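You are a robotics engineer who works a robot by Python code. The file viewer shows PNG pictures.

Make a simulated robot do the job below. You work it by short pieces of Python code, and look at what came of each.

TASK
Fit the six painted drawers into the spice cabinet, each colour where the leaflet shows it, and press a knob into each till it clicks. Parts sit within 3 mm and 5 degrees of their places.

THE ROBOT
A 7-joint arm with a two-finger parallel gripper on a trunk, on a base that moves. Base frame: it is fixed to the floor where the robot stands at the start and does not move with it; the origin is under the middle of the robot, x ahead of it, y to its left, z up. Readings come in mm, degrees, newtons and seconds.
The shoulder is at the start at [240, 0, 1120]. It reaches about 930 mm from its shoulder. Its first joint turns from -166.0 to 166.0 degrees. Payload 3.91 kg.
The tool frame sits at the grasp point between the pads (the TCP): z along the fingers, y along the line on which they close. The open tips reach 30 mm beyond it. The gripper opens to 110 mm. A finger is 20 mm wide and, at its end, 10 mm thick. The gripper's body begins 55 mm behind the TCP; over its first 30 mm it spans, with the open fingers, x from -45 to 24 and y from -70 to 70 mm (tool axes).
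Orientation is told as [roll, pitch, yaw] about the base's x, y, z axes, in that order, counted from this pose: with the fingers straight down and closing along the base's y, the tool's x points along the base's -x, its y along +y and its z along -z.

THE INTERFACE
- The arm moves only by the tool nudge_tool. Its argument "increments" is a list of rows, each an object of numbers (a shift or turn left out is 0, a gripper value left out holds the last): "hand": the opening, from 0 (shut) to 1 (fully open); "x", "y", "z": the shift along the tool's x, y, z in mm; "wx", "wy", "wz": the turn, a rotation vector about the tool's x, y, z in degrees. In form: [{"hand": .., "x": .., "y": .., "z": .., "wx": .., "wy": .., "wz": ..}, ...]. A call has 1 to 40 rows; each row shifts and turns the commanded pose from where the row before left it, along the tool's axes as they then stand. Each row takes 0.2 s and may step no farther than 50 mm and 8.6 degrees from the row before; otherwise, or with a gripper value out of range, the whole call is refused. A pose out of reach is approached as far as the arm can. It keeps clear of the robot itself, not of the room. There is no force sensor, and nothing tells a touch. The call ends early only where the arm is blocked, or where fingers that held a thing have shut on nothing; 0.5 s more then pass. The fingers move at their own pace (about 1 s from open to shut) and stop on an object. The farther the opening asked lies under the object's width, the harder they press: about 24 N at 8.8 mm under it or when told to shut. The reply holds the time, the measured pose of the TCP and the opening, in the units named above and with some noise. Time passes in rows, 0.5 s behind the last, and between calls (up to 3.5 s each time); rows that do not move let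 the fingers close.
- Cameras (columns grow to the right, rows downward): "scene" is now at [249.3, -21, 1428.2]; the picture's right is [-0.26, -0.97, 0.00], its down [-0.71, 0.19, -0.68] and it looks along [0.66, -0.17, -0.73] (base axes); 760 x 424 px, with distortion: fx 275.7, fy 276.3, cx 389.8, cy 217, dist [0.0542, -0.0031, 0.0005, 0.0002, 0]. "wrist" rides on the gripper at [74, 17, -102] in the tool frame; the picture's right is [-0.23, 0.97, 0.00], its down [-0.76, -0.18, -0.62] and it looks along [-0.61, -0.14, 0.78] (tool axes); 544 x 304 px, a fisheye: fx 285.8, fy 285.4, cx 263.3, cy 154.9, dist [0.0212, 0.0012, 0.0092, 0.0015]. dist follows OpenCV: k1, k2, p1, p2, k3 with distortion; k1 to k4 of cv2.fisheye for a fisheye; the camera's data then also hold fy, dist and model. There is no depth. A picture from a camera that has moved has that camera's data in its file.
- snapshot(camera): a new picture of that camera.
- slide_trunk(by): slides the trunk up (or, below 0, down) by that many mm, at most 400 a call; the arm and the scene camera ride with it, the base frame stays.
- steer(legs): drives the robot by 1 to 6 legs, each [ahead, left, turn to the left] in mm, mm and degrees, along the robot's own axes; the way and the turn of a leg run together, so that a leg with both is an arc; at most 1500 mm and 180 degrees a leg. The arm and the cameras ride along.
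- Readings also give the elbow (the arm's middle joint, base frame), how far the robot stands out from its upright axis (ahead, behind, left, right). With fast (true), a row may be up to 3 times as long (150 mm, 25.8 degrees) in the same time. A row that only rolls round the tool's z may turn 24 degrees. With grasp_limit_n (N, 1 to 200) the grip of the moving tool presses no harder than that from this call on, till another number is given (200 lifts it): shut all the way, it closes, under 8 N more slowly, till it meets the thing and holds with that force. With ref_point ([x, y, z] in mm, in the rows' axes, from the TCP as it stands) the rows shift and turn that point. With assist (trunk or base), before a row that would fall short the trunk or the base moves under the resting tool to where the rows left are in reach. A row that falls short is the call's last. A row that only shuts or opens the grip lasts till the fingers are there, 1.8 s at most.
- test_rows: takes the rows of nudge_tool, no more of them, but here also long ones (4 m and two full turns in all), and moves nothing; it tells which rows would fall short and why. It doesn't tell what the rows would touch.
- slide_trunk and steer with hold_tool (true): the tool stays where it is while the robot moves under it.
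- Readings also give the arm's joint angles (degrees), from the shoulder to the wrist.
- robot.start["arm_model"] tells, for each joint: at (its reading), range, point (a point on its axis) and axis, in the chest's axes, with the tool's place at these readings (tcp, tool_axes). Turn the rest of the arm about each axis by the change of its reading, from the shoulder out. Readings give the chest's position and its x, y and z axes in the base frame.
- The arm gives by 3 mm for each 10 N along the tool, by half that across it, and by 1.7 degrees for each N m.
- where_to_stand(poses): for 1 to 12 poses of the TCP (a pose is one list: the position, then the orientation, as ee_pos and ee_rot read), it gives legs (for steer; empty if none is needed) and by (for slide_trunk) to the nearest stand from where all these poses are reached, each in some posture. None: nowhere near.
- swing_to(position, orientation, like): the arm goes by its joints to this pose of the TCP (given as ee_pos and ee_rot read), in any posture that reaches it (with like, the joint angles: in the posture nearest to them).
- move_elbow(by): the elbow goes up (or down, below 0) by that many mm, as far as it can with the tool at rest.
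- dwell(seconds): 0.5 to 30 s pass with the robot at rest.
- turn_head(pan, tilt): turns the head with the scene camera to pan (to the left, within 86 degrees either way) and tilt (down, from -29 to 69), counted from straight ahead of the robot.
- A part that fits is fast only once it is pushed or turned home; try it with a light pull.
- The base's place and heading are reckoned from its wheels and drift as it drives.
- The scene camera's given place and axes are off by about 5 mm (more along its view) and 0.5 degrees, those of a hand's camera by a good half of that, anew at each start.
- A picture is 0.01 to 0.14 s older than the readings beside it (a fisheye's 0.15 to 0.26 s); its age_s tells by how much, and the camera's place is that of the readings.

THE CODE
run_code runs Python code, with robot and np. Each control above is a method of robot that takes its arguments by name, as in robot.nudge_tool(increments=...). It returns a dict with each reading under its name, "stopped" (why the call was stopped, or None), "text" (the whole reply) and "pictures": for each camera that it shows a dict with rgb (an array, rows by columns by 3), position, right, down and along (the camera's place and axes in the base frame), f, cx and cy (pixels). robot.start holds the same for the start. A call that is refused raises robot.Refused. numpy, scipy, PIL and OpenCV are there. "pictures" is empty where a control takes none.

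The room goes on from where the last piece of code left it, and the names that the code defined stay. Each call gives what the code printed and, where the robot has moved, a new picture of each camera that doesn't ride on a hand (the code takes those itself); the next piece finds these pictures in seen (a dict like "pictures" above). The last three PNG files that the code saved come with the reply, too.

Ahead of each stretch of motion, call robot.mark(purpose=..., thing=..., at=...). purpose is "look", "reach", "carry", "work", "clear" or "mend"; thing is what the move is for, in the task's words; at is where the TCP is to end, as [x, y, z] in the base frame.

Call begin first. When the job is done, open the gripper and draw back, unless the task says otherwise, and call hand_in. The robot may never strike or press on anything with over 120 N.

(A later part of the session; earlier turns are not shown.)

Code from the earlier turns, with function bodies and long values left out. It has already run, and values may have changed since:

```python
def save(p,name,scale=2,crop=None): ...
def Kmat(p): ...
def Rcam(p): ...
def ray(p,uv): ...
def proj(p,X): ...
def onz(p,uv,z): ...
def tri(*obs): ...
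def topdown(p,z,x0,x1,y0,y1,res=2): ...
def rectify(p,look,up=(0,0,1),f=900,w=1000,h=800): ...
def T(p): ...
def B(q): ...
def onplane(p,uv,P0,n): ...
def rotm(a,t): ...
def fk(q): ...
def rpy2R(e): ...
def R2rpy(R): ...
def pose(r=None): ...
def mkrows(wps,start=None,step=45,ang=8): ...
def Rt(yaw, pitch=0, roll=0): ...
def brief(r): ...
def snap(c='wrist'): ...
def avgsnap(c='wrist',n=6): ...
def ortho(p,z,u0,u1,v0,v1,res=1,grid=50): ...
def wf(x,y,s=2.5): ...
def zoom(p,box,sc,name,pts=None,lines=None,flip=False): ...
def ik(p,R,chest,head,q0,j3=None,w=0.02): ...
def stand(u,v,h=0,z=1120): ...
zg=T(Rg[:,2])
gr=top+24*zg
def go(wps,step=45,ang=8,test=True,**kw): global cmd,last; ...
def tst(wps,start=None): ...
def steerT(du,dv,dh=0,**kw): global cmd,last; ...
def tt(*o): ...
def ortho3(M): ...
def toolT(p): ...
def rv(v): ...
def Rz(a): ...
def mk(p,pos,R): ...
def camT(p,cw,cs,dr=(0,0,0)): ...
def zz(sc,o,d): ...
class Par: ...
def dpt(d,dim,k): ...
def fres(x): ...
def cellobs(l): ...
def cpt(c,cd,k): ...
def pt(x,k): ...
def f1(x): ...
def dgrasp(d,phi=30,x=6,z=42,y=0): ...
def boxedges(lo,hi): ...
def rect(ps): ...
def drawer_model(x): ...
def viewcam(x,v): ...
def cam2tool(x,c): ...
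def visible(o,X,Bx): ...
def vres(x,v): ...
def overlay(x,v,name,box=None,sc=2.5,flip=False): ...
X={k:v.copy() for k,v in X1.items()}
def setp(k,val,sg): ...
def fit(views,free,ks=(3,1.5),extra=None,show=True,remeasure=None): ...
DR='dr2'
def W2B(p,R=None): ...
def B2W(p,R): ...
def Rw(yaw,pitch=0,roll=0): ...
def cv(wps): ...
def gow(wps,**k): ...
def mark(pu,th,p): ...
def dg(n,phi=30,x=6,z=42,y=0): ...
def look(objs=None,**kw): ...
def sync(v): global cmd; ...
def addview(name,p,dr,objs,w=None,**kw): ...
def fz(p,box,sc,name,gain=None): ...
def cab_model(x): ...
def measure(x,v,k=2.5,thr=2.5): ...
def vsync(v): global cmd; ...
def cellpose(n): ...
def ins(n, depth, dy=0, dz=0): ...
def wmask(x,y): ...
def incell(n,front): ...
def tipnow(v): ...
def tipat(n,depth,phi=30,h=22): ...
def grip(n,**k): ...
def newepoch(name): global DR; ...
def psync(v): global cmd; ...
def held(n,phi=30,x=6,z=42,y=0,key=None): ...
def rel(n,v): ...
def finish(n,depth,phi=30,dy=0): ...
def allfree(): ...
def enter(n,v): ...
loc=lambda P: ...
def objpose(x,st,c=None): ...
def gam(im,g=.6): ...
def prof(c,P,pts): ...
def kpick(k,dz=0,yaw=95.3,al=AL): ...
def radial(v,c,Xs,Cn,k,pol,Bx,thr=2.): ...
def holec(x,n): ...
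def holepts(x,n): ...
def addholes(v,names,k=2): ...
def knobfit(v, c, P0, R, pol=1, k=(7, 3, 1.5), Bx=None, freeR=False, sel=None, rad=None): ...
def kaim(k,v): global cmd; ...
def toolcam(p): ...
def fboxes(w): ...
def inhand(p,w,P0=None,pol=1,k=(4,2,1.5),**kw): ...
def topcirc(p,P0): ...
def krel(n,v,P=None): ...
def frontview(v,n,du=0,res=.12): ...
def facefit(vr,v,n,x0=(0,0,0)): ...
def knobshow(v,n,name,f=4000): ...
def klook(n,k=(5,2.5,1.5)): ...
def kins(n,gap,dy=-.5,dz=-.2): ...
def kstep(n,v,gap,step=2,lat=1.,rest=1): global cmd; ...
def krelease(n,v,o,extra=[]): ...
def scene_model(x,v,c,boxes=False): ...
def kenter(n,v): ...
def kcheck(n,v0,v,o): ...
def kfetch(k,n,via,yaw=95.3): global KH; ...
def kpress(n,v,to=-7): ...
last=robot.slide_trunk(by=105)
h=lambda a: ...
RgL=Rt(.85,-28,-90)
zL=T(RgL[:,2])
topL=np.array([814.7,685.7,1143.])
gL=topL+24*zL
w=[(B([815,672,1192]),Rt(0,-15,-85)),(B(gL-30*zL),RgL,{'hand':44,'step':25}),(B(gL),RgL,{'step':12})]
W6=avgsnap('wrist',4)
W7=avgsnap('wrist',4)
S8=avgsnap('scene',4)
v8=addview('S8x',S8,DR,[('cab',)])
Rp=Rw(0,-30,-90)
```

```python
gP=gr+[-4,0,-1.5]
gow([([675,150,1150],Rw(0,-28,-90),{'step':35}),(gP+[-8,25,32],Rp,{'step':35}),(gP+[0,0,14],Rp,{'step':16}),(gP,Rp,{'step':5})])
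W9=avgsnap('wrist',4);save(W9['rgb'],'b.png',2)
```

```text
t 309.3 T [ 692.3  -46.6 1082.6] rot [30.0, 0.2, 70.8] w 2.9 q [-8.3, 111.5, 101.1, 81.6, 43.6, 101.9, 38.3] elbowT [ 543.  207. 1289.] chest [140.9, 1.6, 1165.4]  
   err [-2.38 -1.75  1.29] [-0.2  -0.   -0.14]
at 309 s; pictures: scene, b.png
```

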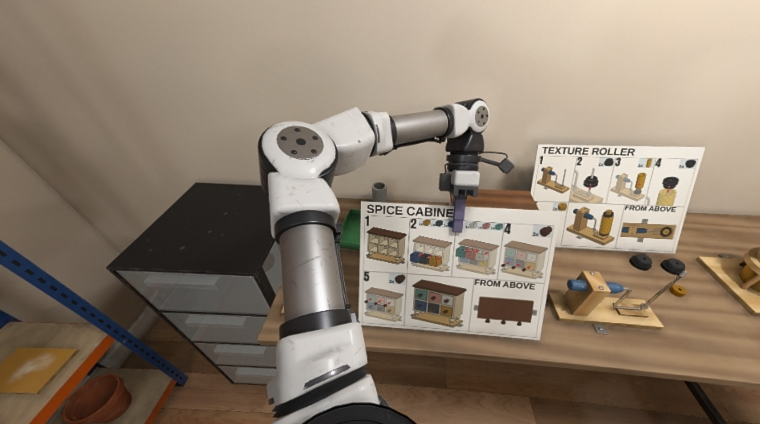

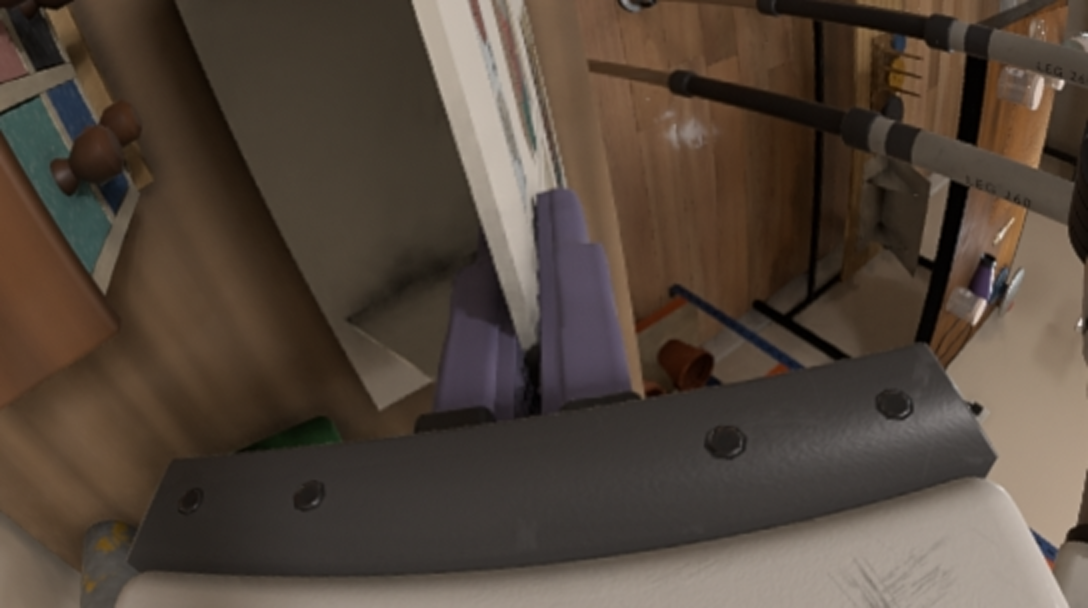

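```python
zP=Rp[:,2];g2=gP+[0,0,-1.5]
mark('clear','leaflet stand',[640,40,1230])
gow([(g2,Rp),(g2,Rp,{'hand':44}),(g2-40*zP,Rp,{'step':14}),(gP+[24,0,80],Rw(0,-18,-87),{'step':25}),([700,-30,1210],Rw(0,-5,-80),{'hand':70}),([640,40,1230],Rw(0,5,-70))])
W10=avgsnap('wrist',4);save(W10['rgb'],'b.png',2)
S10=avgsnap('scene',4);save(S10['rgb'],'a.png',2)
save(robot.start['pictures']['scene']['rgb'],'c.png',2)
```

```text
t 312.8 T [ 636.2   45.5 1231.2] rot [-4.7, -1.6, 51.1] w 70.1 q [-37.8, 115.6, 64.6, 108.3, 61.2, 100.9, 49.4] elbowT [ 426.  335. 1335.] chest [140.9, 1.4, 1165.1]  
   err [-2.08 -1.89  1.2 ] [-0.1   0.04  0.09]
at 313 s; pictures: scene, b.png, a.png, c.png
```

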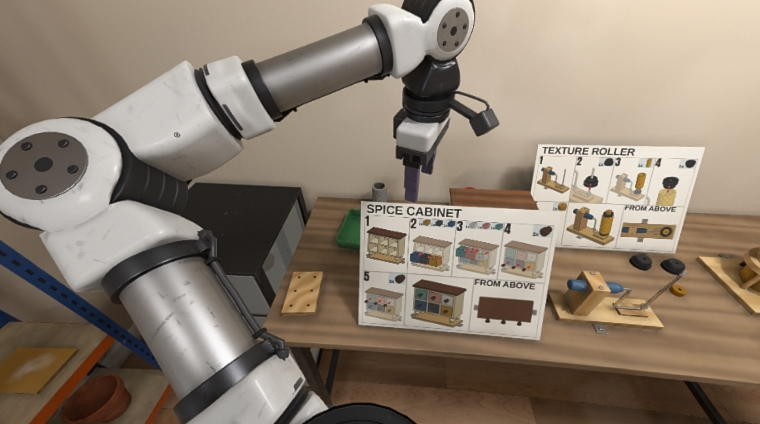

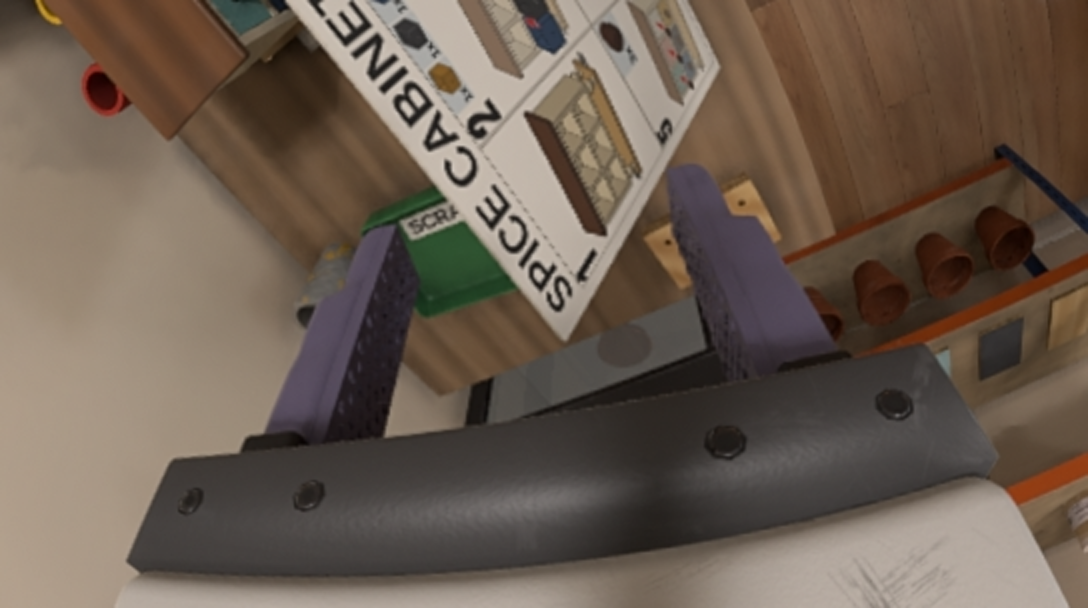

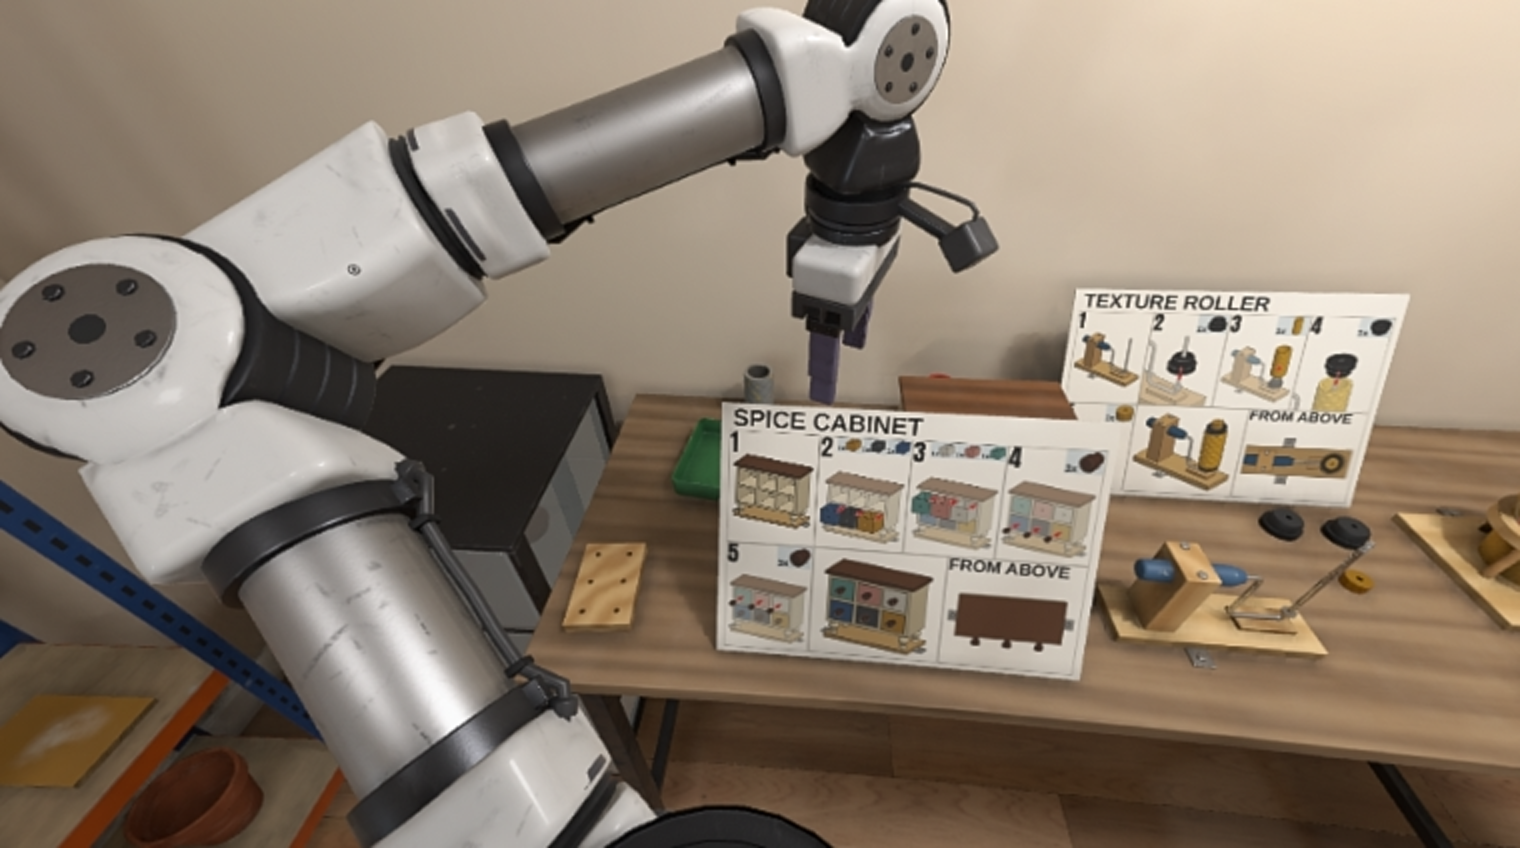

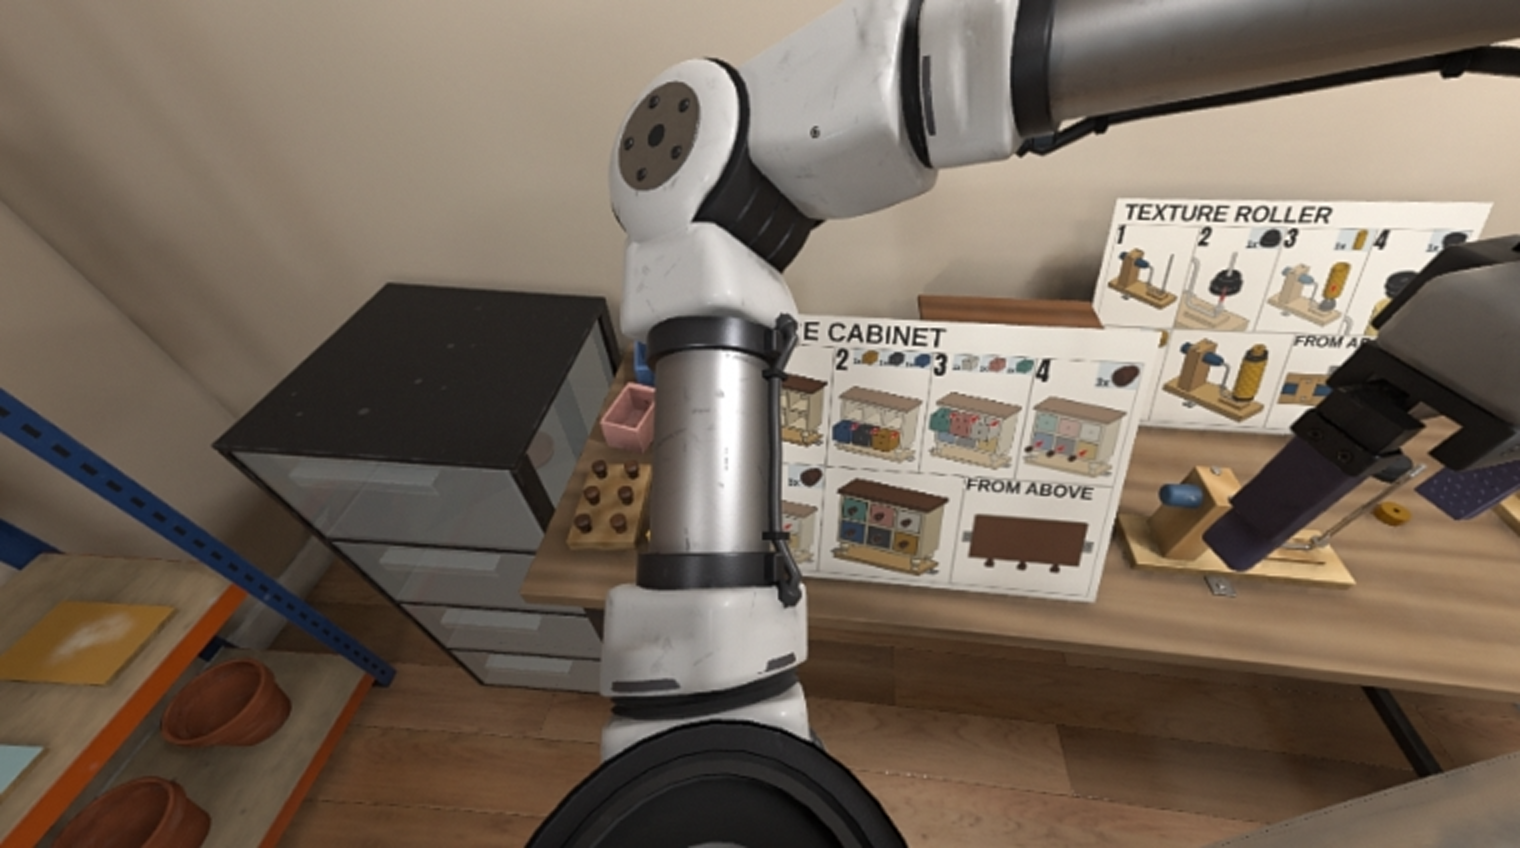

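```python
c1=camT(S10,X['cw'],X['cs'],X[DR]);c0=camT(robot.start['pictures']['scene'],X['cw'],X['cs'])
print('leaflet corner now/start',onz(c1,h((1079,680)),841),onz(c0,h((1094,601)),841))
print('leaflet left now',onz(c1,h((716,649)),841),'start edge',onz(c0,h((812,577)),841))
print('block corner now/start',onz(c1,h((562,627)),857.5),onz(c0,h((567,544)),857.5))
print('roller corner now/start',onz(c1,h((1327,651)),850),onz(c0,h((1355,581)),850))
```

```text
leaflet corner now/start [ 556.98 -265.1   841.  ] [ 561.48 -267.23  841.  ]
leaflet left now [558.28 158.02 841.  ] start edge [557.76  51.45 841.  ]
block corner now/start [565.23 345.09 857.5 ] [565.23 344.92 857.5 ]
roller corner now/start [ 616.41 -553.3   850.  ] [ 614.74 -552.11  850.  ]
at 313 s; pictures: none, as the robot has not moved
```

Request:
hand_in()

```text
Handed in.
```

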